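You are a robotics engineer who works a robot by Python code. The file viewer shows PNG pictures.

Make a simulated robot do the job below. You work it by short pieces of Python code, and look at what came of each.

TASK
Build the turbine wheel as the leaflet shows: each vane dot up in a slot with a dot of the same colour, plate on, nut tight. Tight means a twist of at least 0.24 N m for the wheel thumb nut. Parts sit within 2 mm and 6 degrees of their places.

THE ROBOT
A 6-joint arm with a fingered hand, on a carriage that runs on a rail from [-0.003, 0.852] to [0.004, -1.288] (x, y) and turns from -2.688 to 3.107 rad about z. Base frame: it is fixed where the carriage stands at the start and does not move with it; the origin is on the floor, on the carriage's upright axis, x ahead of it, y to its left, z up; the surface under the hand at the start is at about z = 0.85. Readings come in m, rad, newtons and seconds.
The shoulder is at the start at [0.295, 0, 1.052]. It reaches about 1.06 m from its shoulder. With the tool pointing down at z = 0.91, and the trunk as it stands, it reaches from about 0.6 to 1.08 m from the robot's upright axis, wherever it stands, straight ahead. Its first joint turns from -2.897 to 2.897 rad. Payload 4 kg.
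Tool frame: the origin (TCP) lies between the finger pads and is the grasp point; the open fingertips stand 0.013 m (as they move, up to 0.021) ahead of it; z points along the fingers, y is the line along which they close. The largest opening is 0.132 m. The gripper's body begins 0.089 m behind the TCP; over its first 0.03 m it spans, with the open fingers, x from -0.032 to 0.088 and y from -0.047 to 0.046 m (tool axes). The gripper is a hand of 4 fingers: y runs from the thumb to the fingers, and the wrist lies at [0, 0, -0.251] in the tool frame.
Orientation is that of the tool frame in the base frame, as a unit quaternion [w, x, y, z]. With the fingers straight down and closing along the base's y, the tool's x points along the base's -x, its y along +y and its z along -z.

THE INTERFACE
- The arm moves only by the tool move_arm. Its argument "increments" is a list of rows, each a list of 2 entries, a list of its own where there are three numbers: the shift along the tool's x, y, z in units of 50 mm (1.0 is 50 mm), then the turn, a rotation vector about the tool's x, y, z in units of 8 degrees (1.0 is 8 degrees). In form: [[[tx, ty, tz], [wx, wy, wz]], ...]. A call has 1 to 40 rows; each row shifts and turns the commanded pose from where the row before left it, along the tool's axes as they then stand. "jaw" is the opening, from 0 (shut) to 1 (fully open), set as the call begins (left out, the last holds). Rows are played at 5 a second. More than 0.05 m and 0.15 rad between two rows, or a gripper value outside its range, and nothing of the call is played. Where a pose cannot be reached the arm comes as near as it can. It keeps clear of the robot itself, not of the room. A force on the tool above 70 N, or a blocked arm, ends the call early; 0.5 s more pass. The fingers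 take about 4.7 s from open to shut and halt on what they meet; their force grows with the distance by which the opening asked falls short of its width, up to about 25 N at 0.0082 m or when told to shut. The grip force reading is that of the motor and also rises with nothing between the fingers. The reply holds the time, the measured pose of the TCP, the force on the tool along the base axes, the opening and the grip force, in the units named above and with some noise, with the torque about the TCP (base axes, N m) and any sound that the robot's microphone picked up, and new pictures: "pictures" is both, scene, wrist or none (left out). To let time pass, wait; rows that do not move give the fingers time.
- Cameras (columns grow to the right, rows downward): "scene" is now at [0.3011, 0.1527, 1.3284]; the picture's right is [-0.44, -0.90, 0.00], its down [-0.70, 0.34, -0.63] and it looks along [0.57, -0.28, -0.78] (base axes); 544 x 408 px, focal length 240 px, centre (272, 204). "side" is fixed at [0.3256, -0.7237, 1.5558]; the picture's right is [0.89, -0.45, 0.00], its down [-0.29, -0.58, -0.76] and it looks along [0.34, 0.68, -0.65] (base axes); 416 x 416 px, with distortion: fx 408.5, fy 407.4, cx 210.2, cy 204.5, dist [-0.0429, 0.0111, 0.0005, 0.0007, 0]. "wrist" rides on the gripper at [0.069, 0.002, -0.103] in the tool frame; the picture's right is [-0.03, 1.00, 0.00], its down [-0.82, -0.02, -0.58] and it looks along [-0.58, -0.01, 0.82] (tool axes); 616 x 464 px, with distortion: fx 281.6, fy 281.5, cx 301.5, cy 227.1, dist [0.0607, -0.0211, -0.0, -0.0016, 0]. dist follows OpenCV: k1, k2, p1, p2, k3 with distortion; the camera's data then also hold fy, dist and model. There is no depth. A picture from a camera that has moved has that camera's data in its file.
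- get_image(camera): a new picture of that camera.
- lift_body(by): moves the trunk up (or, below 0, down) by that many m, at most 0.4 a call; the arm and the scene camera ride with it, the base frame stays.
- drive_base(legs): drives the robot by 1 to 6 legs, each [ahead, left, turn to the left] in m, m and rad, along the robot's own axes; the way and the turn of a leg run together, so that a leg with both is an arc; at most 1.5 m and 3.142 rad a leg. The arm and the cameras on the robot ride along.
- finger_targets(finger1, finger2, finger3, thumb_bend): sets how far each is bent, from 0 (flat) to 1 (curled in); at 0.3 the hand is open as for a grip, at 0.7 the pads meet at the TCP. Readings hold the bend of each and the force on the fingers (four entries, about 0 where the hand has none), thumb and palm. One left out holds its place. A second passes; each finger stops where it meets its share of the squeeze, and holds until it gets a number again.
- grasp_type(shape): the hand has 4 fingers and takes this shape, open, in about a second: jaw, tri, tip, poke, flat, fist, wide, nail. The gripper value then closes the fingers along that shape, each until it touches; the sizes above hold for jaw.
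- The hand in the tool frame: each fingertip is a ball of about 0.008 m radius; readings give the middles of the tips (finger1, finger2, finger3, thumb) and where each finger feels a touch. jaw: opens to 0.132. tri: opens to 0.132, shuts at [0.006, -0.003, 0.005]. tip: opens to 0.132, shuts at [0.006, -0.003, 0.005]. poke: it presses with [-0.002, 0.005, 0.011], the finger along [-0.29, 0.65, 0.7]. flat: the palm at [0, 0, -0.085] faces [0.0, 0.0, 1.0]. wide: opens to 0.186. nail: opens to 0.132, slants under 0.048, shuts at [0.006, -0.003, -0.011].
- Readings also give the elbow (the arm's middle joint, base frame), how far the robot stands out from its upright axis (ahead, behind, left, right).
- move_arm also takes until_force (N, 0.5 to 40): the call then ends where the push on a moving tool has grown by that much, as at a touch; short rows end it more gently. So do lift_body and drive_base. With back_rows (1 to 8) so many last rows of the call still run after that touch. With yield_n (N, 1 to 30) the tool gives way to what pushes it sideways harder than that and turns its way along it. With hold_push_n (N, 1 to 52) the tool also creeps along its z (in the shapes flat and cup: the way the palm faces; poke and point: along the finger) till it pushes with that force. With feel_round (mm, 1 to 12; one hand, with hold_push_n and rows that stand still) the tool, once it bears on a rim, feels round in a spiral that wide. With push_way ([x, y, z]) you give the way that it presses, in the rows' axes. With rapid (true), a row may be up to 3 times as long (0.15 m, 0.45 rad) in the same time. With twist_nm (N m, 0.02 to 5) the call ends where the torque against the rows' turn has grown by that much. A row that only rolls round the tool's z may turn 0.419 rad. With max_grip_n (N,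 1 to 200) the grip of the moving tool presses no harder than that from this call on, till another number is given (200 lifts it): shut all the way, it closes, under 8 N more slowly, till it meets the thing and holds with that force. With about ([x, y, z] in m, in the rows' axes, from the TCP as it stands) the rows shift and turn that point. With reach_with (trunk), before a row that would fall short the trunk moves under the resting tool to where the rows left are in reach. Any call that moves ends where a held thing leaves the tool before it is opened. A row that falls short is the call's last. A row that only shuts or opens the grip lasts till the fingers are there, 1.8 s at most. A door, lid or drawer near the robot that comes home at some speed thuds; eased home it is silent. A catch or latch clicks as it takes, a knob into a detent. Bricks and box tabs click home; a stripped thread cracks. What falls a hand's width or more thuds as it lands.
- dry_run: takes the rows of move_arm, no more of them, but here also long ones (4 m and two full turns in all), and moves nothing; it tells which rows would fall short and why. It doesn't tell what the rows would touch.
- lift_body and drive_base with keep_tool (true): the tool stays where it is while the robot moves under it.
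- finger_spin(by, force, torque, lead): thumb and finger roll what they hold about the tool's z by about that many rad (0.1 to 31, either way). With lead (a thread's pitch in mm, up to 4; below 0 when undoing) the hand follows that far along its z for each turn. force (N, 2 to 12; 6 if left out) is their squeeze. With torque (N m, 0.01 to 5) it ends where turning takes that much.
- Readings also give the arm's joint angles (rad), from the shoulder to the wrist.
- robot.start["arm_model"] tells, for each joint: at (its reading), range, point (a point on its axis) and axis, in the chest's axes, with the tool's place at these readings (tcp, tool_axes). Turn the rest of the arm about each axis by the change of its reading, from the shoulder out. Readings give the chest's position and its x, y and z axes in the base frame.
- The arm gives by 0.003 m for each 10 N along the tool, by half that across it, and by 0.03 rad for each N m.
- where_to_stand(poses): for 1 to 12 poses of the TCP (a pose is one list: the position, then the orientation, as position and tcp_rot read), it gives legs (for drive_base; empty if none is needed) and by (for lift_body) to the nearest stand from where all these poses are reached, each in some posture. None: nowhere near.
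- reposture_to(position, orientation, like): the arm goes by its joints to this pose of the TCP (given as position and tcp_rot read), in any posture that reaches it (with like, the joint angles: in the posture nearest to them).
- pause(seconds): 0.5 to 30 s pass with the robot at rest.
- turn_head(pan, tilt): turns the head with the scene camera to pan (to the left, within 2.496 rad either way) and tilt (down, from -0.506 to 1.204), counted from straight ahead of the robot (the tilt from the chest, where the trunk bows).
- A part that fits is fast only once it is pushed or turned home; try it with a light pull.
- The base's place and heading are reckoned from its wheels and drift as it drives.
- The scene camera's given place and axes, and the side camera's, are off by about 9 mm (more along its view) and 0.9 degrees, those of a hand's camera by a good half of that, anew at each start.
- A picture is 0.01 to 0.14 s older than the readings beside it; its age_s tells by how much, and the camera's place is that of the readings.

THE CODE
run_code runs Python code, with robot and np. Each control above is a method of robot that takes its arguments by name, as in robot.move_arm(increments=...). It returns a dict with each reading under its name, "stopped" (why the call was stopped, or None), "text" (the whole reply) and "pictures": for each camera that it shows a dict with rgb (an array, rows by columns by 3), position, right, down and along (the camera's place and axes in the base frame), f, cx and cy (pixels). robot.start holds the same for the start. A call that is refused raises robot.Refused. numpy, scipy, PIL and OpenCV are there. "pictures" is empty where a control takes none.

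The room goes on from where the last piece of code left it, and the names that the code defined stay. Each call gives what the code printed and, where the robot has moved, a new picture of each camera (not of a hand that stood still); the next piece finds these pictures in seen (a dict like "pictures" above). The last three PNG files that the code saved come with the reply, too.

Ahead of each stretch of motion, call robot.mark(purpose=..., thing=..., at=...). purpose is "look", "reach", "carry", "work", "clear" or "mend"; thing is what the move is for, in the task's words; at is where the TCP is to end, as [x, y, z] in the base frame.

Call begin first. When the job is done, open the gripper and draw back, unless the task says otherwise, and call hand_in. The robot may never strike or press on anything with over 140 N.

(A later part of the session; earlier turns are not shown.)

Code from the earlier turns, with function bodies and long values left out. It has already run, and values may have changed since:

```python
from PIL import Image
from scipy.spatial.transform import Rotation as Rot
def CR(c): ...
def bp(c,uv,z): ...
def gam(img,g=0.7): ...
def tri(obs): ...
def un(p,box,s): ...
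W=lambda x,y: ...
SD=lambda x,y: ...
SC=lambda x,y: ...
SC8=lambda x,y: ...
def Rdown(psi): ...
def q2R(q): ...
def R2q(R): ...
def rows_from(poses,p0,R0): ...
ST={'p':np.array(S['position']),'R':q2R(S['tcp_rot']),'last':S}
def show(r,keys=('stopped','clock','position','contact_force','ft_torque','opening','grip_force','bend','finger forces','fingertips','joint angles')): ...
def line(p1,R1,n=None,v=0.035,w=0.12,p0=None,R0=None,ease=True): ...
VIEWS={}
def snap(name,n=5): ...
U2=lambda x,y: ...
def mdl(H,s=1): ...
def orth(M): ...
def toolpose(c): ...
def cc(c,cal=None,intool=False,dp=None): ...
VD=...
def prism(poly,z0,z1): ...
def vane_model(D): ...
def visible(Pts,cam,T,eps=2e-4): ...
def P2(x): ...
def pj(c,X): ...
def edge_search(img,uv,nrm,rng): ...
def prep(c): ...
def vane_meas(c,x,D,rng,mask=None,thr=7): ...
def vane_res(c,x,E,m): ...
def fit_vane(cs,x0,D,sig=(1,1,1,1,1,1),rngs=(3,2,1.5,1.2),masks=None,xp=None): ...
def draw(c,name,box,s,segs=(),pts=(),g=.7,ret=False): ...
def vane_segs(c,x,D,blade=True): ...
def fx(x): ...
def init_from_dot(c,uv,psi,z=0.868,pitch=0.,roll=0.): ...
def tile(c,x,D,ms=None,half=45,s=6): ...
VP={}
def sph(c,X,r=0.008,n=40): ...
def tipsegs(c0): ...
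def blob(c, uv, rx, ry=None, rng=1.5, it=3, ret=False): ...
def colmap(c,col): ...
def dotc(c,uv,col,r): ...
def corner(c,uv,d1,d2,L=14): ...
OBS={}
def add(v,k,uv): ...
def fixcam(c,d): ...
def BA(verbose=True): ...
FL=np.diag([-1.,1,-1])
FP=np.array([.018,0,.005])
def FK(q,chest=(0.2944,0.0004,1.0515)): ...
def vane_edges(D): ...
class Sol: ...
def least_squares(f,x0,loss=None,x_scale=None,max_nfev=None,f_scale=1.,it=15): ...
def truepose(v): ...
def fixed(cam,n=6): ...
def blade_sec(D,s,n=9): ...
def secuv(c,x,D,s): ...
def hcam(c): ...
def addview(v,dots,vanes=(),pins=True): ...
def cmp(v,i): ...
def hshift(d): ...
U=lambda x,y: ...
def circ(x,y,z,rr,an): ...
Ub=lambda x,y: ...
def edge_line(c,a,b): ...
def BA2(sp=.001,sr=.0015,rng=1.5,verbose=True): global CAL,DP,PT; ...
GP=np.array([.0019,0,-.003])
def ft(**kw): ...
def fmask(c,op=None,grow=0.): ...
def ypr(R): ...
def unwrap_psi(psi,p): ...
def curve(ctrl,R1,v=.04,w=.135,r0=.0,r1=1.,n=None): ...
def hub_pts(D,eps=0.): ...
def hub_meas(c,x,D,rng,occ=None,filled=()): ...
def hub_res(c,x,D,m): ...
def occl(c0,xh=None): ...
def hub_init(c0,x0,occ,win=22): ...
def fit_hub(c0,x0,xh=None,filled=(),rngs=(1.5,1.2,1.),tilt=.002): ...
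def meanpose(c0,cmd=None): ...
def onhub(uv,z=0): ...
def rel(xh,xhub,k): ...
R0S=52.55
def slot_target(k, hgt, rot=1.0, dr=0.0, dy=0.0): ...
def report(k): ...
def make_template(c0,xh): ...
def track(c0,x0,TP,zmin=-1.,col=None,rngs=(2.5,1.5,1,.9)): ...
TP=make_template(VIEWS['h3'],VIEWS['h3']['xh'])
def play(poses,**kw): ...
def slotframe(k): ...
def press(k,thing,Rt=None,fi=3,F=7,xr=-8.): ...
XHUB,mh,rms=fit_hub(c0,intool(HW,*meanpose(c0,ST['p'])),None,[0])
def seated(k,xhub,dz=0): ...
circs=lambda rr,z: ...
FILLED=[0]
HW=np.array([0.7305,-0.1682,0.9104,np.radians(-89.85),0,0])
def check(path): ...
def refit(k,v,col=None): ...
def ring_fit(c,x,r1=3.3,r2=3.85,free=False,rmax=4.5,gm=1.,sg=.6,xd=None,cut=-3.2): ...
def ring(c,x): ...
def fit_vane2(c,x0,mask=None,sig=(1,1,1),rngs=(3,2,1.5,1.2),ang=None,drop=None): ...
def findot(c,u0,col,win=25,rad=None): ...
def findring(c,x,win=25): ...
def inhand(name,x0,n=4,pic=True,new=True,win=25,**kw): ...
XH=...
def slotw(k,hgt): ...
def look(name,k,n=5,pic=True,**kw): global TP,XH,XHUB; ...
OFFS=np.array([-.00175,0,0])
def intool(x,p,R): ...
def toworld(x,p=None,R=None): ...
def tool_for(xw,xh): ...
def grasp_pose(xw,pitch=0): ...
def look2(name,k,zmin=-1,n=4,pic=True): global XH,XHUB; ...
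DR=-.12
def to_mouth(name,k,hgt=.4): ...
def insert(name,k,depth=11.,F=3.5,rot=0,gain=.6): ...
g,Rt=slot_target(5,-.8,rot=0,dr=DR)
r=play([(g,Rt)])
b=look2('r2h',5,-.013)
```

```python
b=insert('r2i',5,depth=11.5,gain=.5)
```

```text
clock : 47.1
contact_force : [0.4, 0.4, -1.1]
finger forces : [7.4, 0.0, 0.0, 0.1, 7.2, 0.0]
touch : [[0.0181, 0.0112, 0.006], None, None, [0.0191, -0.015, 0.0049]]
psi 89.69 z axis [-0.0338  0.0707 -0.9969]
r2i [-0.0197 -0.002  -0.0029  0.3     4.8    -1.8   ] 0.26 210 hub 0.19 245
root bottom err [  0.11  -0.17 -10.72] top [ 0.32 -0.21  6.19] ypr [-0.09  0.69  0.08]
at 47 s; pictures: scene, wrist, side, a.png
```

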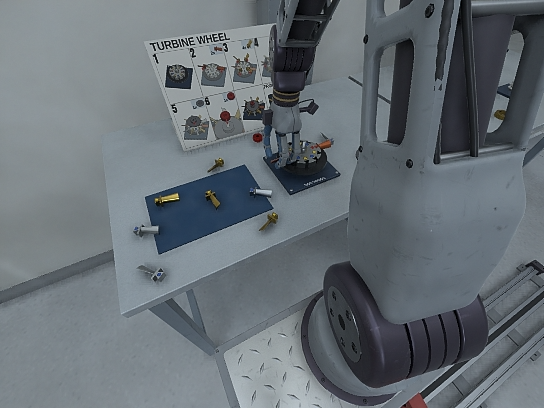

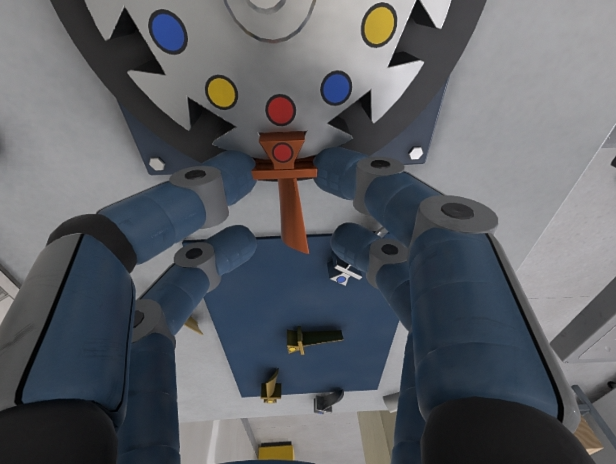

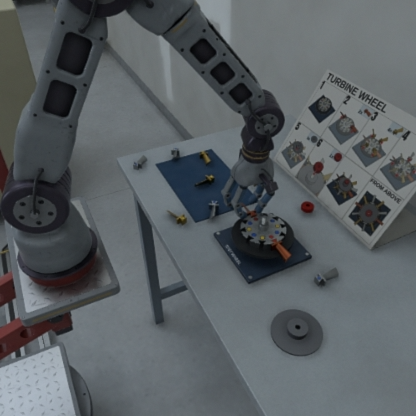

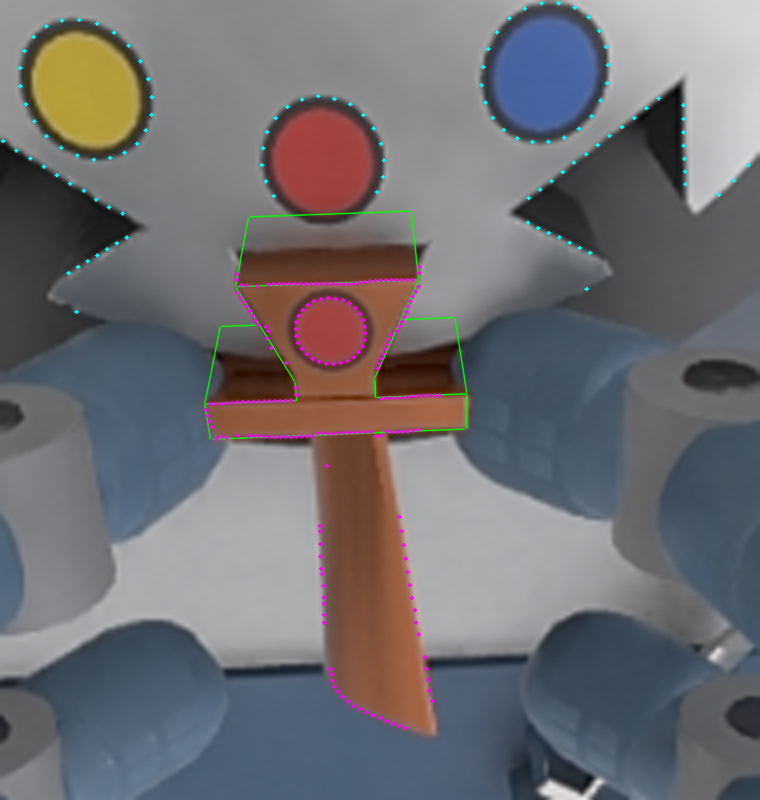

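```python
def press(name,k,thing,F=6,xr=-6.):
    global XHUB
    ps,Rs=slotframe(k); a,A=rel(XH,XHUB,k); top=(a+A@[-.0115,0,0])[2]; Rt=Rs@Rot.from_euler('ZYX',[0,-7,6],degrees=True).as_matrix()@FL
    t=ST['last']['fingertips'][3]; tip=np.array([.0185,t[1]-.001,.0056]); at=lambda x,z:ps+Rs@[x,0,z+.0105]-Rt@tip
    x0=(a+A@[xr/1000,0,0])[0]; x1=(R0S+xr)/1000; x0-=.008*max(0,A[0,2])
    robot.mark(purpose='work',thing=thing,at=at(x1,0).tolist())
    g=at(x0,top+.001); p=ST['p']; zt=g[2]+.005
    r=play(curve([[p[0],p[1],zt],[g[0],g[1],zt],g],Rt,v=.018,r0=.2,n=5)); print(r['contact_force'],r['finger forces'])
    n=max(3,int(np.ceil((top+.005)/.0035))); r=play([(at(x0+(x1-x0)*min(1,2*(i+1)/n),z),Rt) for i,z in enumerate(np.linspace(top+.001,-.003,n+1)[1:])],until_force=F); show(r,('clock','contact_force','finger forces','touch'))
    c0=snap(name); prep(c0); h=hcam(c0); XHUB,mh,rms=fit_hub(c0,intool(HW,*meanpose(c0)),None,FILLED+[k]); c0['xhub']=XHUB; p,R=P2(XHUB); tc=1000*R.T@(FL@r['fingertips'][3]-p); print('thumb centre in hub frame r %.1f z %.1f'%(np.hypot(*tc[:2]),tc[2]))
    if r['stopped']: ST['p']=ST['p']+[0,0,meanpose(c0)[0][2]-ST['p'][2]]
    xs=seated(k,XHUB); u=pj(h,xs[:3])[0]; draw(h,'a.png',(u[0]-60,u[1]-60,u[0]+60,u[1]+70),6,vane_segs(h,xs,VD))
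    return r
def release(name,k,thing):
    robot.mark(purpose='clear',thing=thing,at=ST['p'].tolist())
    r=ft(finger1=.59,thumb_bend=.59); print(r['finger forces'],r['contact_force']); return look2(name,k,-.001)
b=release('r2j',5,'second red-dot vane')
if -15.5<b[2]<-8: r=press('r2k',5,'second red-dot vane')
```

```text
[0.0, 0.1, 0.0, 0.0, 0.0, 0.0] [0.5, 0.5, 0.1]
r2j [-0.0189 -0.0017 -0.0059  0.1     9.7    -3.4   ] 0.28 206 hub 0.18 251
root bottom err [ -0.36  -0.36 -13.  ] top [1.24 0.09 3.24] ypr [-0.12  5.5  -1.58]
[0.1, 0.6, 0.2] [0.0, 0.0, 0.1, 0.1, 0.1, 0.1]
>> stopped in row 3: the force on the tool changed by as much as was asked; the commanded pose now lies on the row's line, as far along as the tool got
clock : 50.9
contact_force : [0.5, -0.6, 2.7]
finger forces : [0.1, 0.1, 0.0, 0.0, 2.9, 0.1]
touch : [None, None, None, [0.023, -0.0289, 0.0139]]
psi 89.83 z axis [-0.0989  0.1155 -0.9884]
thumb centre in hub frame r 46.7 z 10.8
at 51 s; pictures: scene, wrist, side, a.png
```

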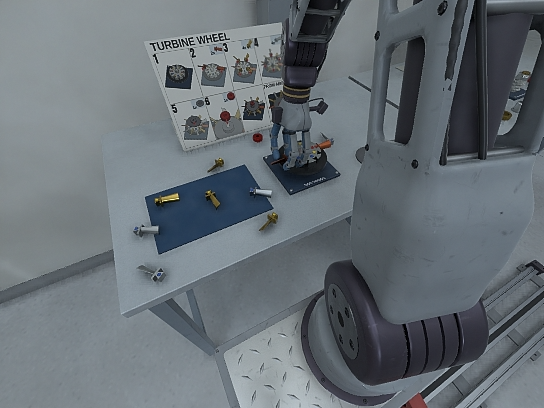

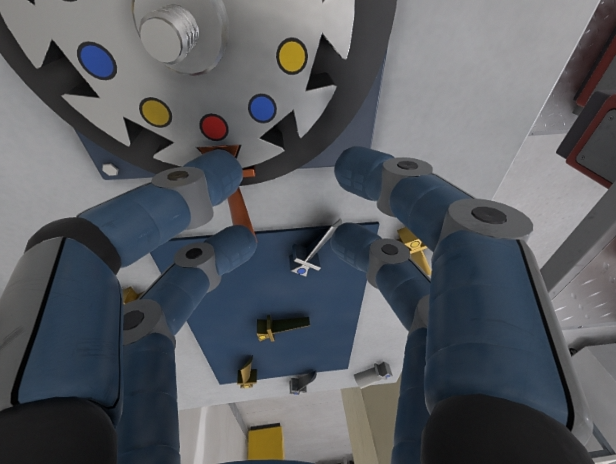

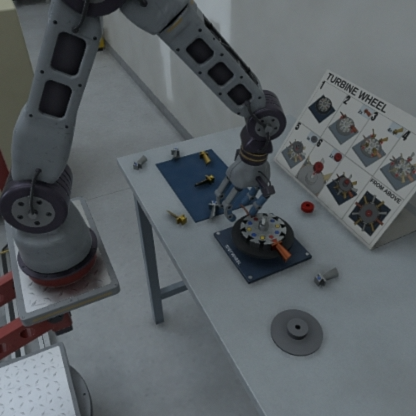

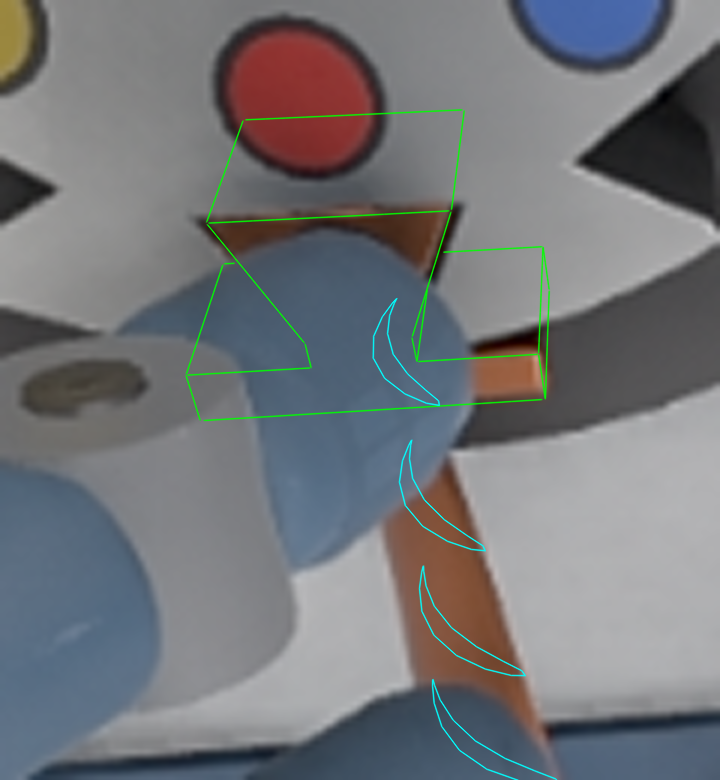

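```python
FILLED=[0,5]
def wcam(v):
    c0=VIEWS[v]; prep(c0); h=hcam(c0); p,R=meanpose(c0); d=dict(h); d['position']=p+R@FL@(h['position']+OFFS); d['right'],d['down'],d['along']=(R@FL@CR(h)).T; return d
cs=wcam('start'); tl=[]
for k,psi,ro,z in [('y1',117,0,.8664),('b1',45,0,.8664),('b2',-118,0,.866),('b3',-122,0,.8697),('y3',-100,0,.8697),('y2',-174,0,.8697)]:
    x0=init_from_dot(cs,OBS[k]['start'],psi,z); x,ms,inf=fit_vane([cs],x0,VD,sig=(1,1,.0002,1,.1 if k=='b2' else .003,.1 if k=='b2' else .003),rngs=(2,1.5,1.2,1.2)); VP[k]=x; print(k,fx(x),inf['n'],inf['sd'].round(1)); tl.append(tile(cs,x,VD,ms[0],half=30,s=8))
Image.fromarray(np.vstack([np.hstack(tl[:3]),np.hstack(tl[3:])])).save('a.png')
c=wcam('r2k'); draw(c,'b.png',(220,210,450,410),6,sum([vane_segs(c,VP[k],VD) for k in('y1','y2','y3','b1','b2','b3')],[]))
```

```text
y1 [  0.5933  -0.0005   0.8664 113.4      0.1      0.    ] 48 [0.2 0.1 0.2 0.6 0.2 0.2]
b1 [ 0.5713  0.2765  0.8664 38.9    -0.      0.    ] 48 [0.1 0.2 0.2 0.7 0.2 0.2]
b2 [   0.6993    0.2929    0.866  -124.1      -5.5       4.3   ] 34 [0.4 0.2 0.2 1.7 1.2 2.3]
b3 [   0.6879    0.0038    0.8697 -126.5       0.        0.    ] 20 [0.3 0.2 0.2 1.2 0.2 0.2]
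y3 [  0.7677   0.2315   0.8697 -99.1      0.       0.    ] 20 [0.4 0.2 0.2 1.5 0.2 0.2]
y2 [   0.7283    0.1128    0.8697 -175.6       0.        0.    ] 30 [0.2 0.2 0.2 1.1 0.2 0.2]
at 51 s; pictures: a.png, b.png
```

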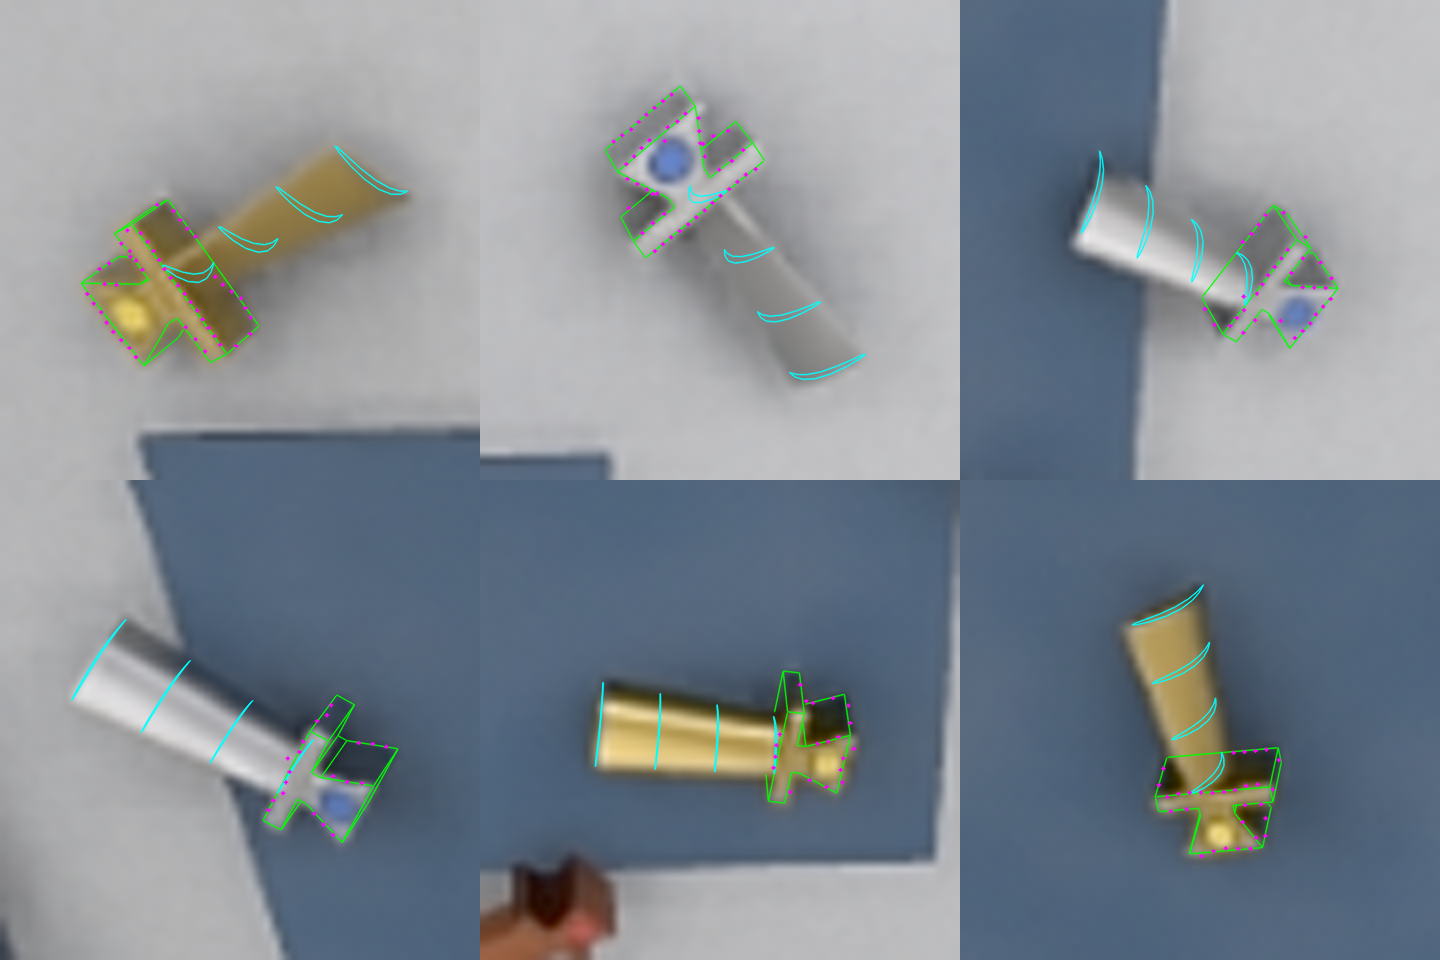

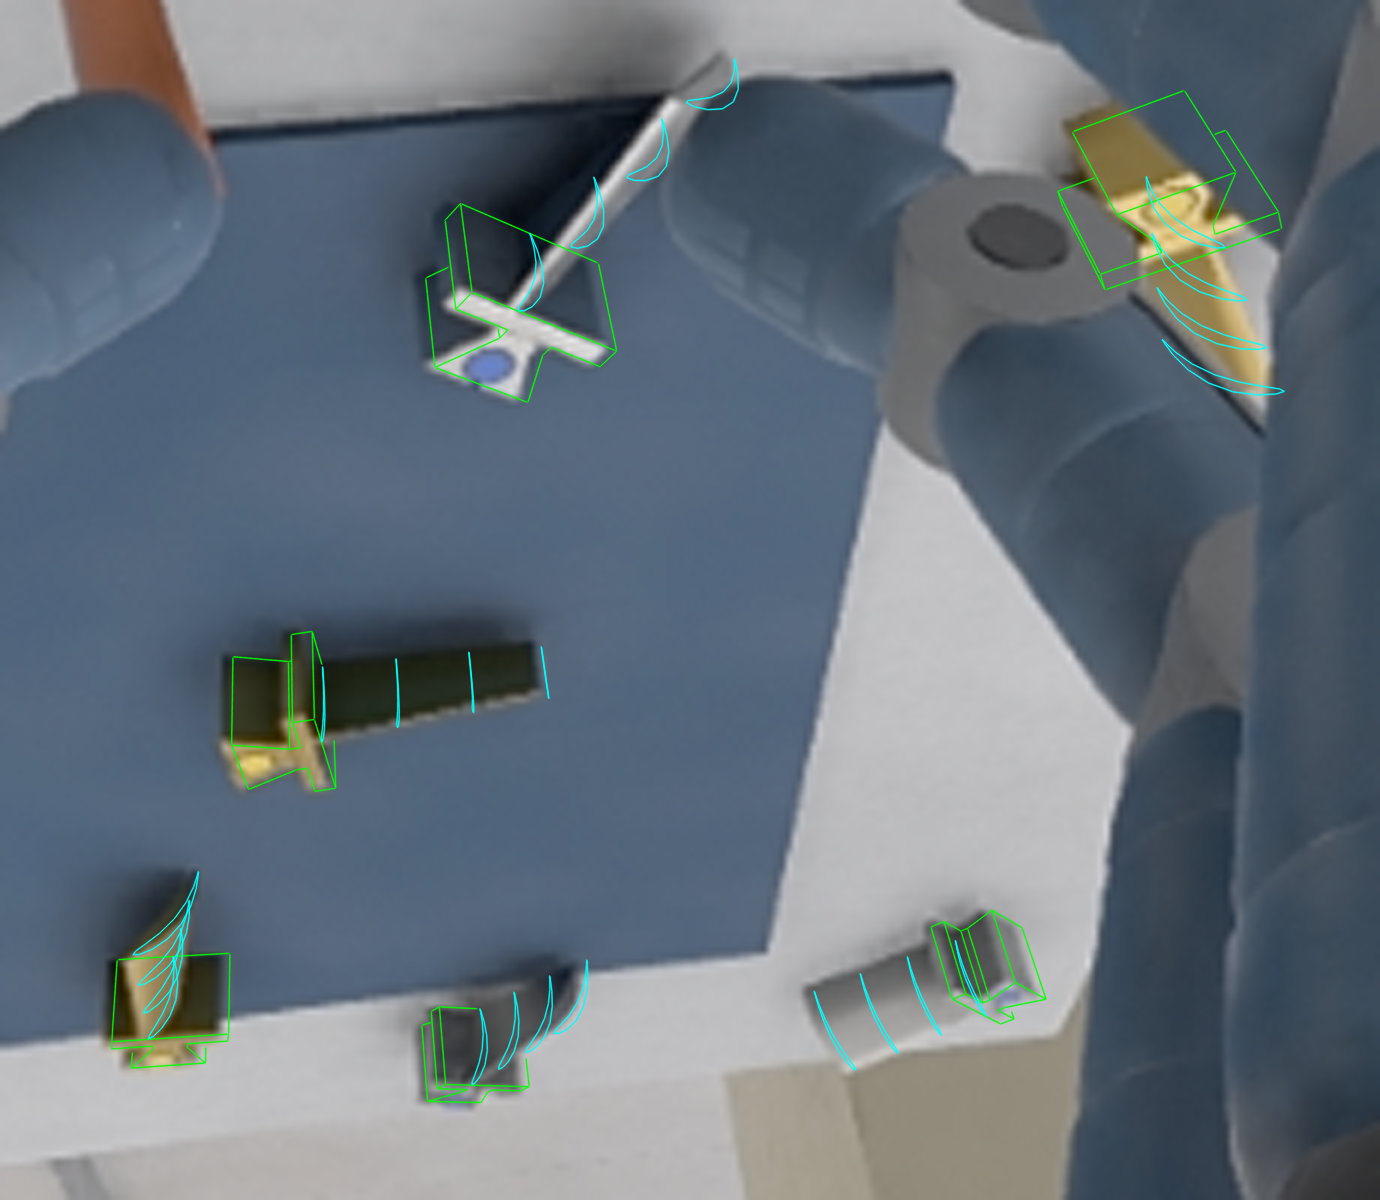

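```python
VP['y4']=np.array([.8483,.0487,.8664,np.radians(117.6),0,0]); VP['y2'][:4]=[.7295,.113,.8697,np.radians(-174.5)]; VP['y3'][:4]=[.7684,.2322,.8697,np.radians(-100.4)]; VP['b3'][:2]=[.6888,.004]; VP['y1'][0]=.594
GP=np.array([.0019,0,-.003])
def reach(k,thing,via=(),up=.06,w=.148,hov=.014,**kw):
    global XH
    xw=VP[k]; g,Rt=grasp_pose(xw); p=ST['p']
    path=curve([p+[0,0,up]]+list(via)+[[g[0],g[1],g[2]+.085],g+[0,0,hov]],Rt,r0=.05,r1=.92,w=w,v=.045); print(len(path),g)
    assert check(path)
    robot.mark(purpose='reach',thing=thing,at=g.tolist())
    r=play(path,jaw=.27,**({'rapid':True} if w>.15 else {}),**kw); show(r,('clock','contact_force','joint angles'))
    XH,e=inhand(k+'a',intool(xw,ST['p'],ST['R'])); c0=VIEWS[k+'a']; d=meanpose(c0)[0]-ST['p']; ST['p']=ST['p']+.6*d; print('read-cmd',(1000*d).round(1),'world',fx(toworld(XH,*meanpose(c0,ST['p']))),fx(xw)); return e
e=reach('y4','first yellow-dot vane',up=.04)
```

```text
9 [0.8383 0.0679 0.8684]
clock : 53.2
contact_force : [-0.7, 0.2, 0.0]
joint angles : [-0.126, 0.581, 0.0, 1.826, -0.005, 0.735, 2.789]
psi 117.74 z axis [ 0.0007 -0.0027 -1.    ]
y4a in hand [-0.0207  0.0009 -0.0158 -0.2     0.2    -0.2   ] n 226 rms 0.30 ring 5.2 sc 7.7 grip pt [ -0.83   0.84 -13.8 ]
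read-cmd [ 0.6  0.4 -1.2] world [  0.8485   0.0479   0.8656 117.4      0.4     -0.2   ] [  0.8483   0.0487   0.8664 117.6      0.       0.    ]
at 53 s; pictures: scene, wrist, side, a.png
```

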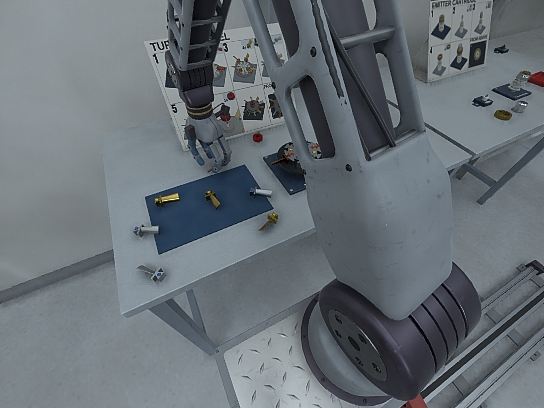

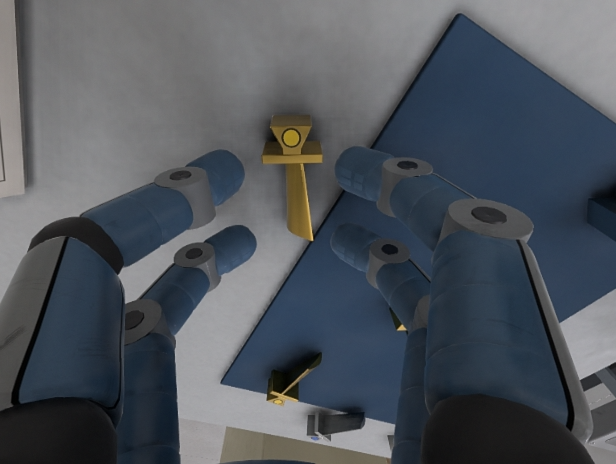

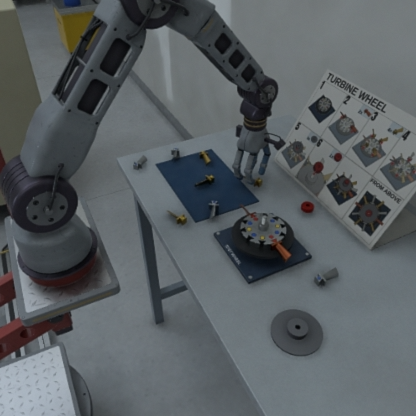

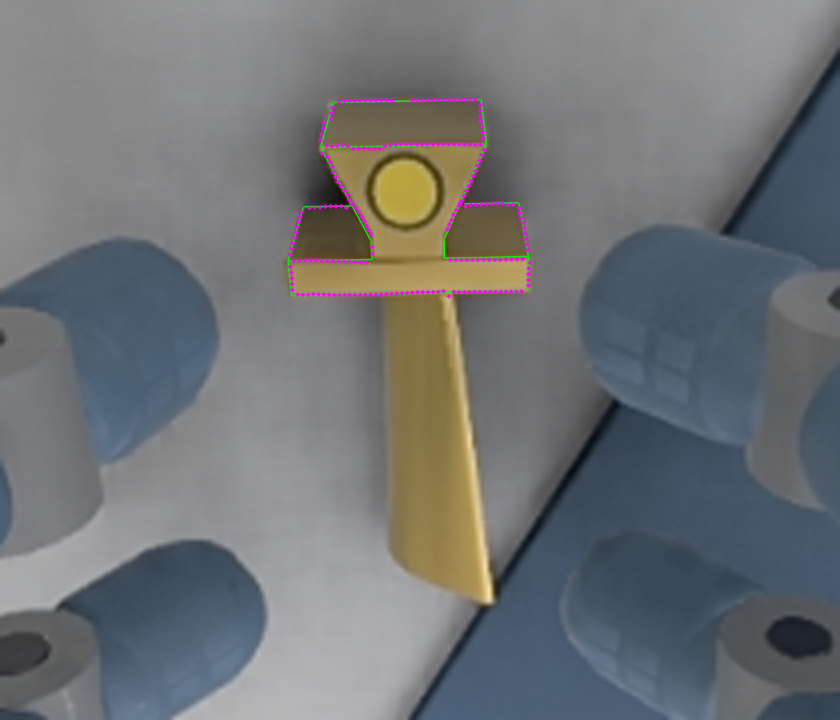

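```python
GP=np.array([.0022,0,-.0018])
def grab(k,flat=True,f1=.655,th=.648):
    global XH
    xw=toworld(XH)
    if flat: xw[4:]=0
    g,Rt=grasp_pose(xw)
    r=play(curve([g+[0,0,.007],g],Rt,n=3,r1=.67)); XH,e=inhand(k+'b',intool(xw,ST['p'],ST['R']),win=10)
    if not(abs(e[0])<.9 and abs(e[1])<1.8 and -.9<e[2]<1.1):
        r=play([(hshift(e*.8),ST['R'])]); x0=XH.copy(); x0[:3]-=e*.8/1000; XH,e=inhand(k+'b2',x0,win=10)
    assert abs(e[0])<1.1 and abs(e[1])<2 and -1.1<e[2]<1.4
    r=ft(finger1=f1,thumb_bend=th); show(r,('clock','contact_force','finger forces','fingertips','touch')); XH,e=inhand(k+'c',XH,win=15); return e
e=grab('y4')
```

```text
y4b in hand [-0.0203  0.0001 -0.0054 -0.2     0.1    -0.    ] n 246 rms 0.36 ring 4.2 sc 7.7 grip pt [-0.1   0.09 -2.2 ]
y4b2 in hand [-0.0204  0.0004 -0.0039 -0.2     0.4    -0.1   ] n 251 rms 0.36 ring 4.5 sc 7.7 grip pt [-0.26  0.39 -0.72]
clock : 55.8
contact_force : [-1.1, -0.8, 4.6]
finger forces : [7.6, 4.4, 0.0, 0.0, 7.6, 0.0]
fingertips : [[0.0184, 0.0168, 0.0057], [-0.0186, 0.0268, 0.0046], [-0.0179, -0.0254, 0.0059], [0.0178, -0.0186, 0.0067]]
touch : [[0.0181, 0.0123, 0.0061], [-0.0191, 0.0249, 0.0138], None, [0.0179, -0.0142, 0.0063]]
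psi 117.58 z axis [-0.0004 -0.0045 -1.    ]
y4c in hand [-0.0205 -0.0008 -0.0033 -0.4     0.4    -0.6   ] n 215 rms 0.34 ring 4.8 sc 7.7 grip pt [-0.29 -0.86 -0.14]
at 56 s; pictures: scene, wrist, side, a.png
```

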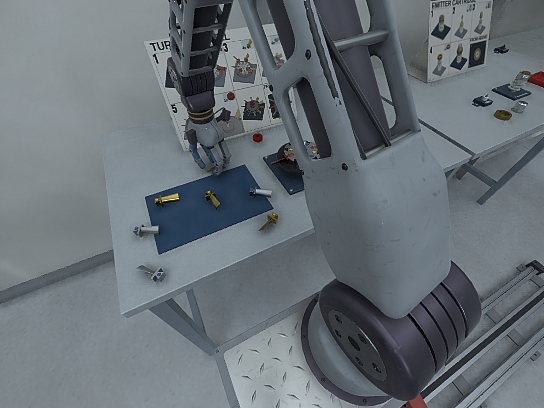

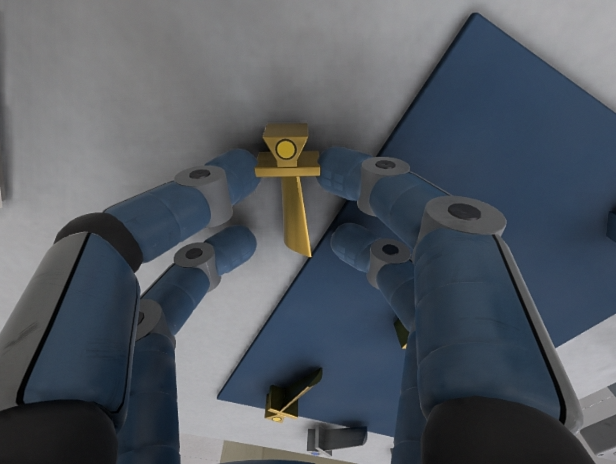

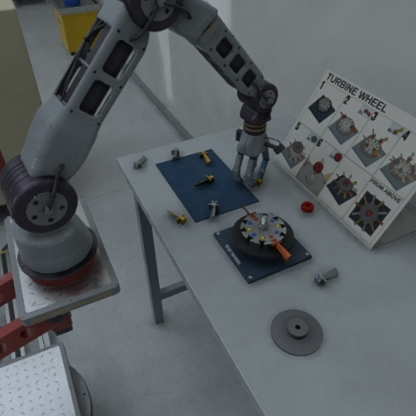

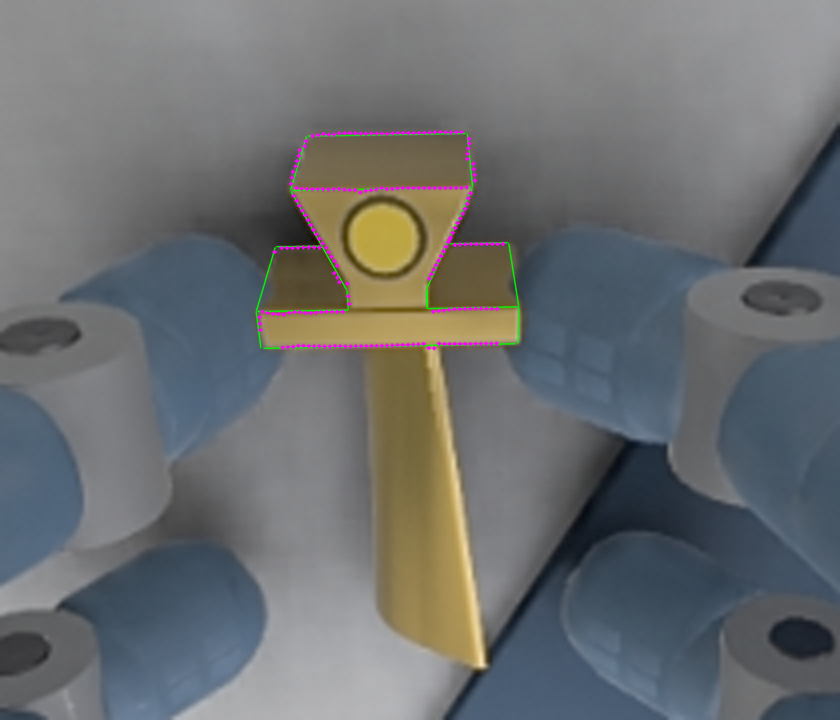

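```python
def carry(name,k,thing,via=(),hgt=9,w=.148,zc=.985,**kw):
    x=XH.copy(); x[4]+=np.radians(2.5)
    g,Rt=tool_for(slotw(k,hgt),x); p=ST['p']
    path=curve([[p[0],p[1],zc-.02]]+list(via)+[[g[0],g[1],zc],g],Rt,r0=.1,r1=.92,w=w,v=.045); print(len(path),g); assert check(path)
    robot.mark(purpose='carry',thing=thing,at=(g-[0,0,.018]).tolist())
    r=play(path,**({'rapid':True} if w>.15 else {}),**kw); show(r,('clock','contact_force','finger forces','joint angles'))
    return look(name+'e',k,rngs=(5,4,3,2,1.5,1.2))
b=carry('y4',7,'first yellow-dot vane',via=[[.70,-.06,.975]],zc=.975,hgt=11)
```

```text
11 [ 0.6592 -0.1445  0.9428]
clock : 58.5
contact_force : [0.4, -0.1, -1.1]
finger forces : [6.0, 0.0, 0.1, 0.1, 6.0, 0.1]
joint angles : [0.368, 0.222, 0.0, 2.225, -0.019, 0.745, 1.52]
psi 162.49 z axis [-0.052   0.004  -0.9986]
y4e in hand [-0.0194 -0.0006 -0.0038 -1.     13.     -2.5   ] n 224 rms 0.40 ring 5.2 sc 7.3 grip pt [ 0.3  -0.72 -1.02]
hub rms 0.13 235 [  0.7301  -0.1666   0.9103 -89.9      0.1     -0.    ] read-cmd [-0.2 -0.1 -0.4]
root bottom err [-1.97 -0.38 11.56] top [ 0.9   0.06 27.06] ypr [-0.4  10.07 -1.72]
at 59 s; pictures: scene, wrist, side, a.png
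```

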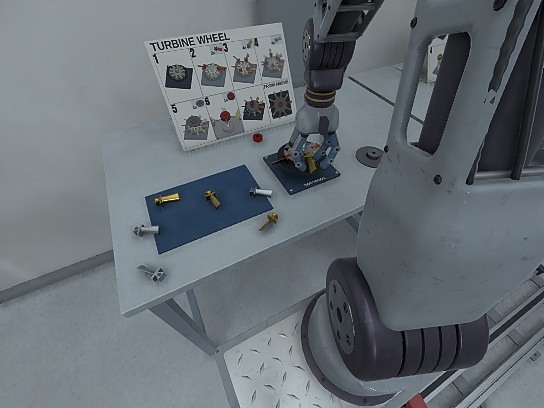

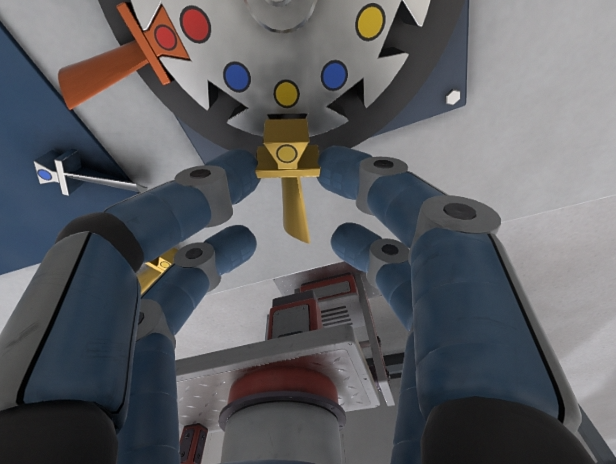

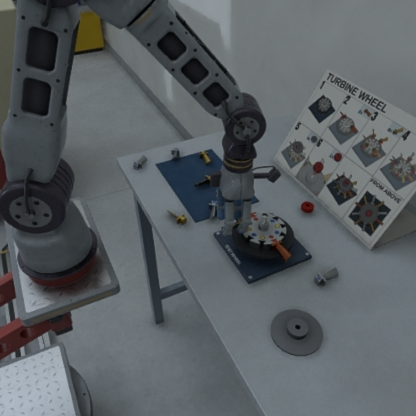

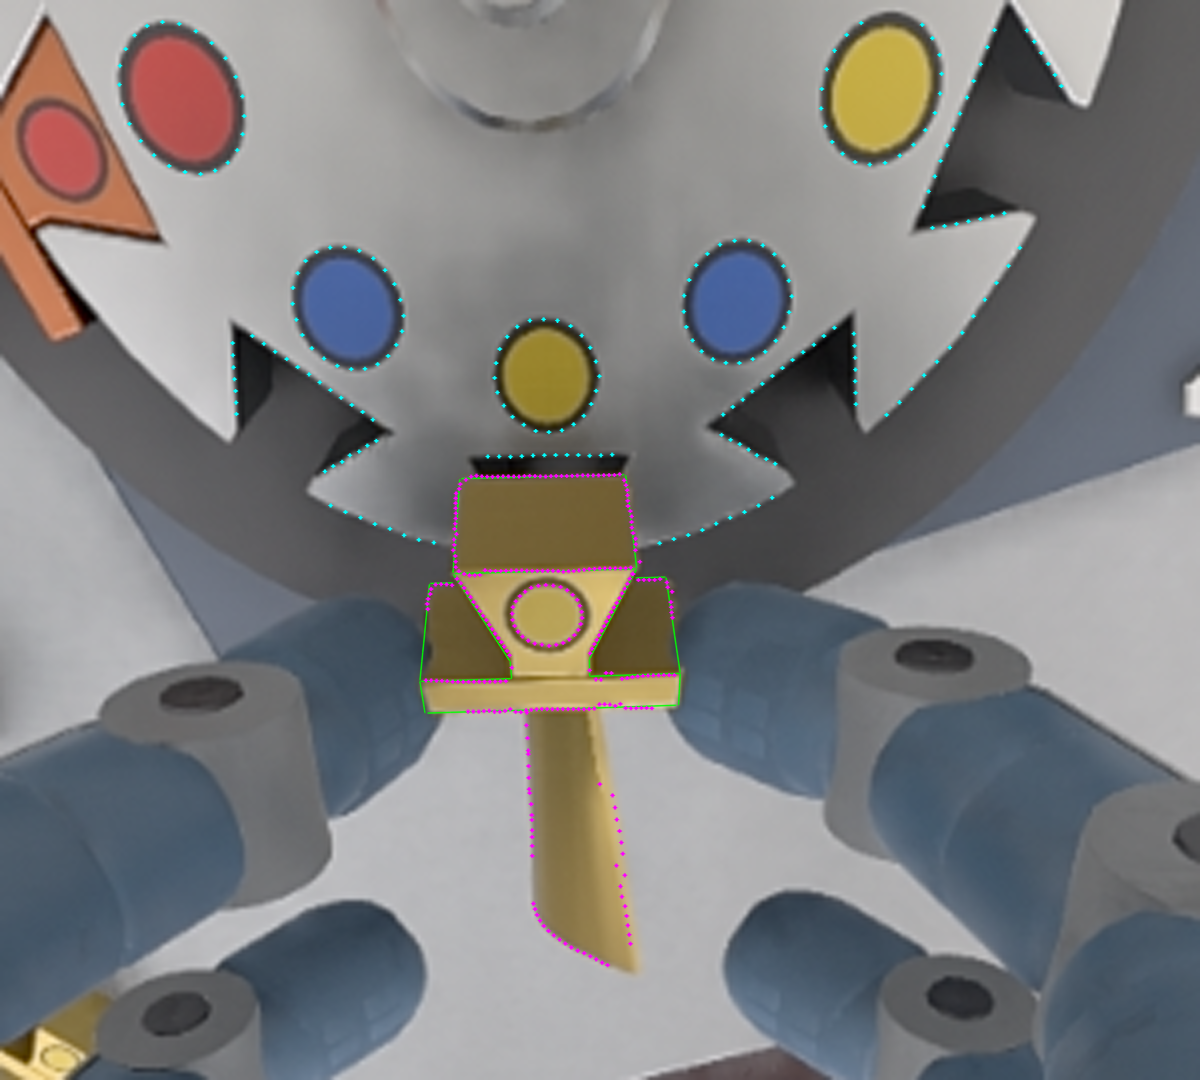

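```python
r=ft(finger1=.668,thumb_bend=.657); show(r,('clock','finger forces','fingertips'))
b=look('y4e2',7,rngs=(5,4,3,2,1.5,1.2))
def seatcheck(v,ks):
    c0=VIEWS[v];h=hcam(c0)
    for k in ks:
        xs=seated(k,c0['xhub']); u=pj(h,P2(xs)[0]+P2(xs)[1]@[-.007,0,0])[0]
        if not(14<u[1]<450): continue
        x,m,inf=fit_vane2(h,xs,fmask(c0),drop=[i for i in range(30) if i%3],sig=(.03,.01,.01)); a,A=rel(x,c0['xhub'],k); print('seated',k,(a*1000-[R0S,0,0]).round(2),np.degrees(Rot.from_matrix(A).as_euler('ZYX')).round(1),inf['n'])
seatcheck('y4e2',[5])
g,Rt=slot_target(7,2.,dr=DR)
r=play(curve([g+[0,0,.008],g+[0,0,.005],g],Rt,n=5,r1=.6)); show(r,('clock','contact_force','joint angles','finger forces'))
b=look2('y4f',7,-.015)
```

```text
clock : 59.4
finger forces : [9.7, 0.0, 0.0, 0.1, 9.7, 0.0]
fingertips : [[0.0185, 0.0207, 0.0071], [-0.0181, 0.0264, 0.0055], [-0.0179, -0.0254, 0.0059], [0.0178, -0.0148, 0.0059]]
psi 162.49 z axis [-0.052   0.004  -0.9986]
y4e2 in hand [-0.0194  0.0022 -0.0031 -1.     13.2    -2.    ] n 218 rms 0.39 ring 5.2 sc 7.7 grip pt [ 0.31  2.07 -0.4 ]
hub rms 0.14 235 [  0.7301  -0.1667   0.9098 -89.9     -0.       0.    ] read-cmd [-0.2 -0.2 -0.5]
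root bottom err [-2.15  2.59 12.81] top [ 0.77  2.91 28.29] ypr [-0.36 10.27 -1.28]
seated 5 [ 0.05 -0.17 -0.98] [-0.7 -0.3 -1.1] 208
clock : 60.9
contact_force : [0.0, 0.3, -0.6]
joint angles : [0.342, 0.328, 0.0, 2.103, -0.051, 0.939, 1.566]
finger forces : [9.7, 0.0, 0.0, 0.1, 9.6, 0.0]
psi 162.42 z axis [-0.2252  0.0384 -0.9735]
y4f [-0.0193  0.0031 -0.0034 -0.9    13.4    -2.3   ] 0.17 239 hub 0.16 208
root bottom err [-0.3   0.79  1.81] top [-0.23  0.84 18.78] ypr [-0.2   0.22 -0.24]
at 61 s; pictures: scene, wrist, side, a.png
```

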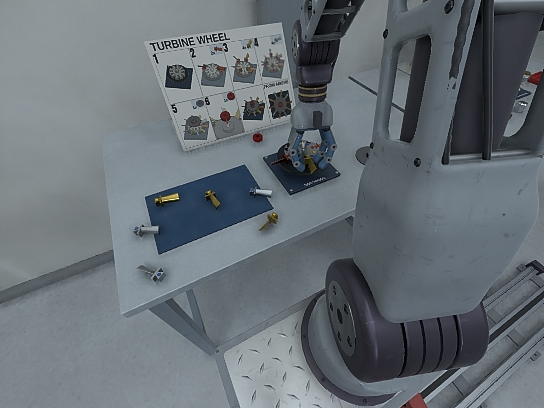

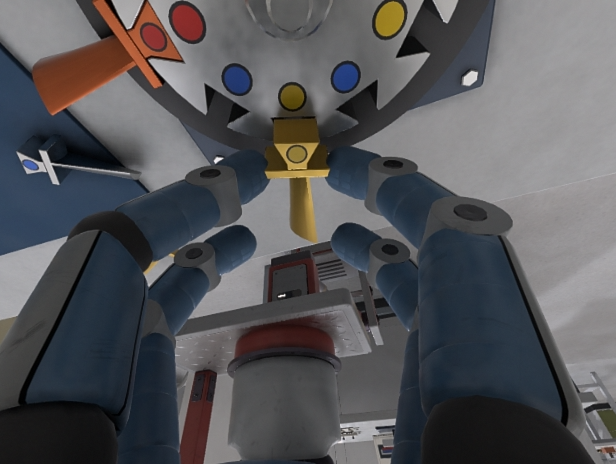

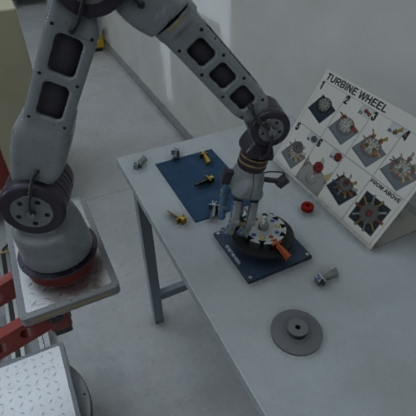

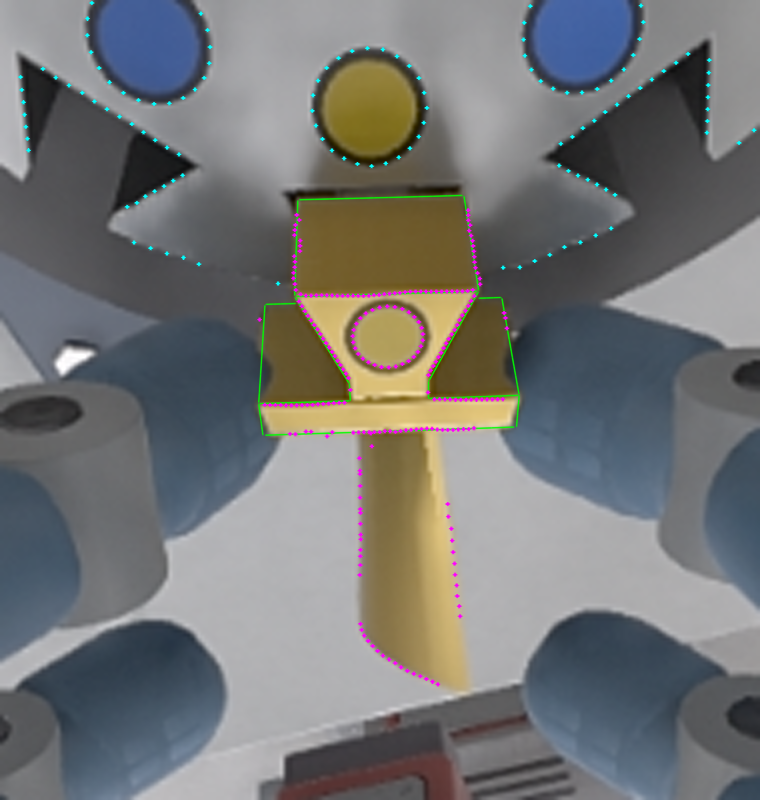

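```python
DR=-.05
b=to_mouth('y4g',7,hgt=-.2)
if abs(b[0]-DR)<.35 and abs(b[1])<.35: b=insert('y4h',7)
```

```text
y4g [-0.0193  0.0031 -0.0033 -0.9    13.5    -2.3   ] 0.17 235 hub 0.17 211
root bottom err [-0.66 -0.2   0.45] top [-0.58 -0.16 17.42] ypr [-0.19  0.27 -0.21]
at 62 s; pictures: scene, wrist, side, a.png
```

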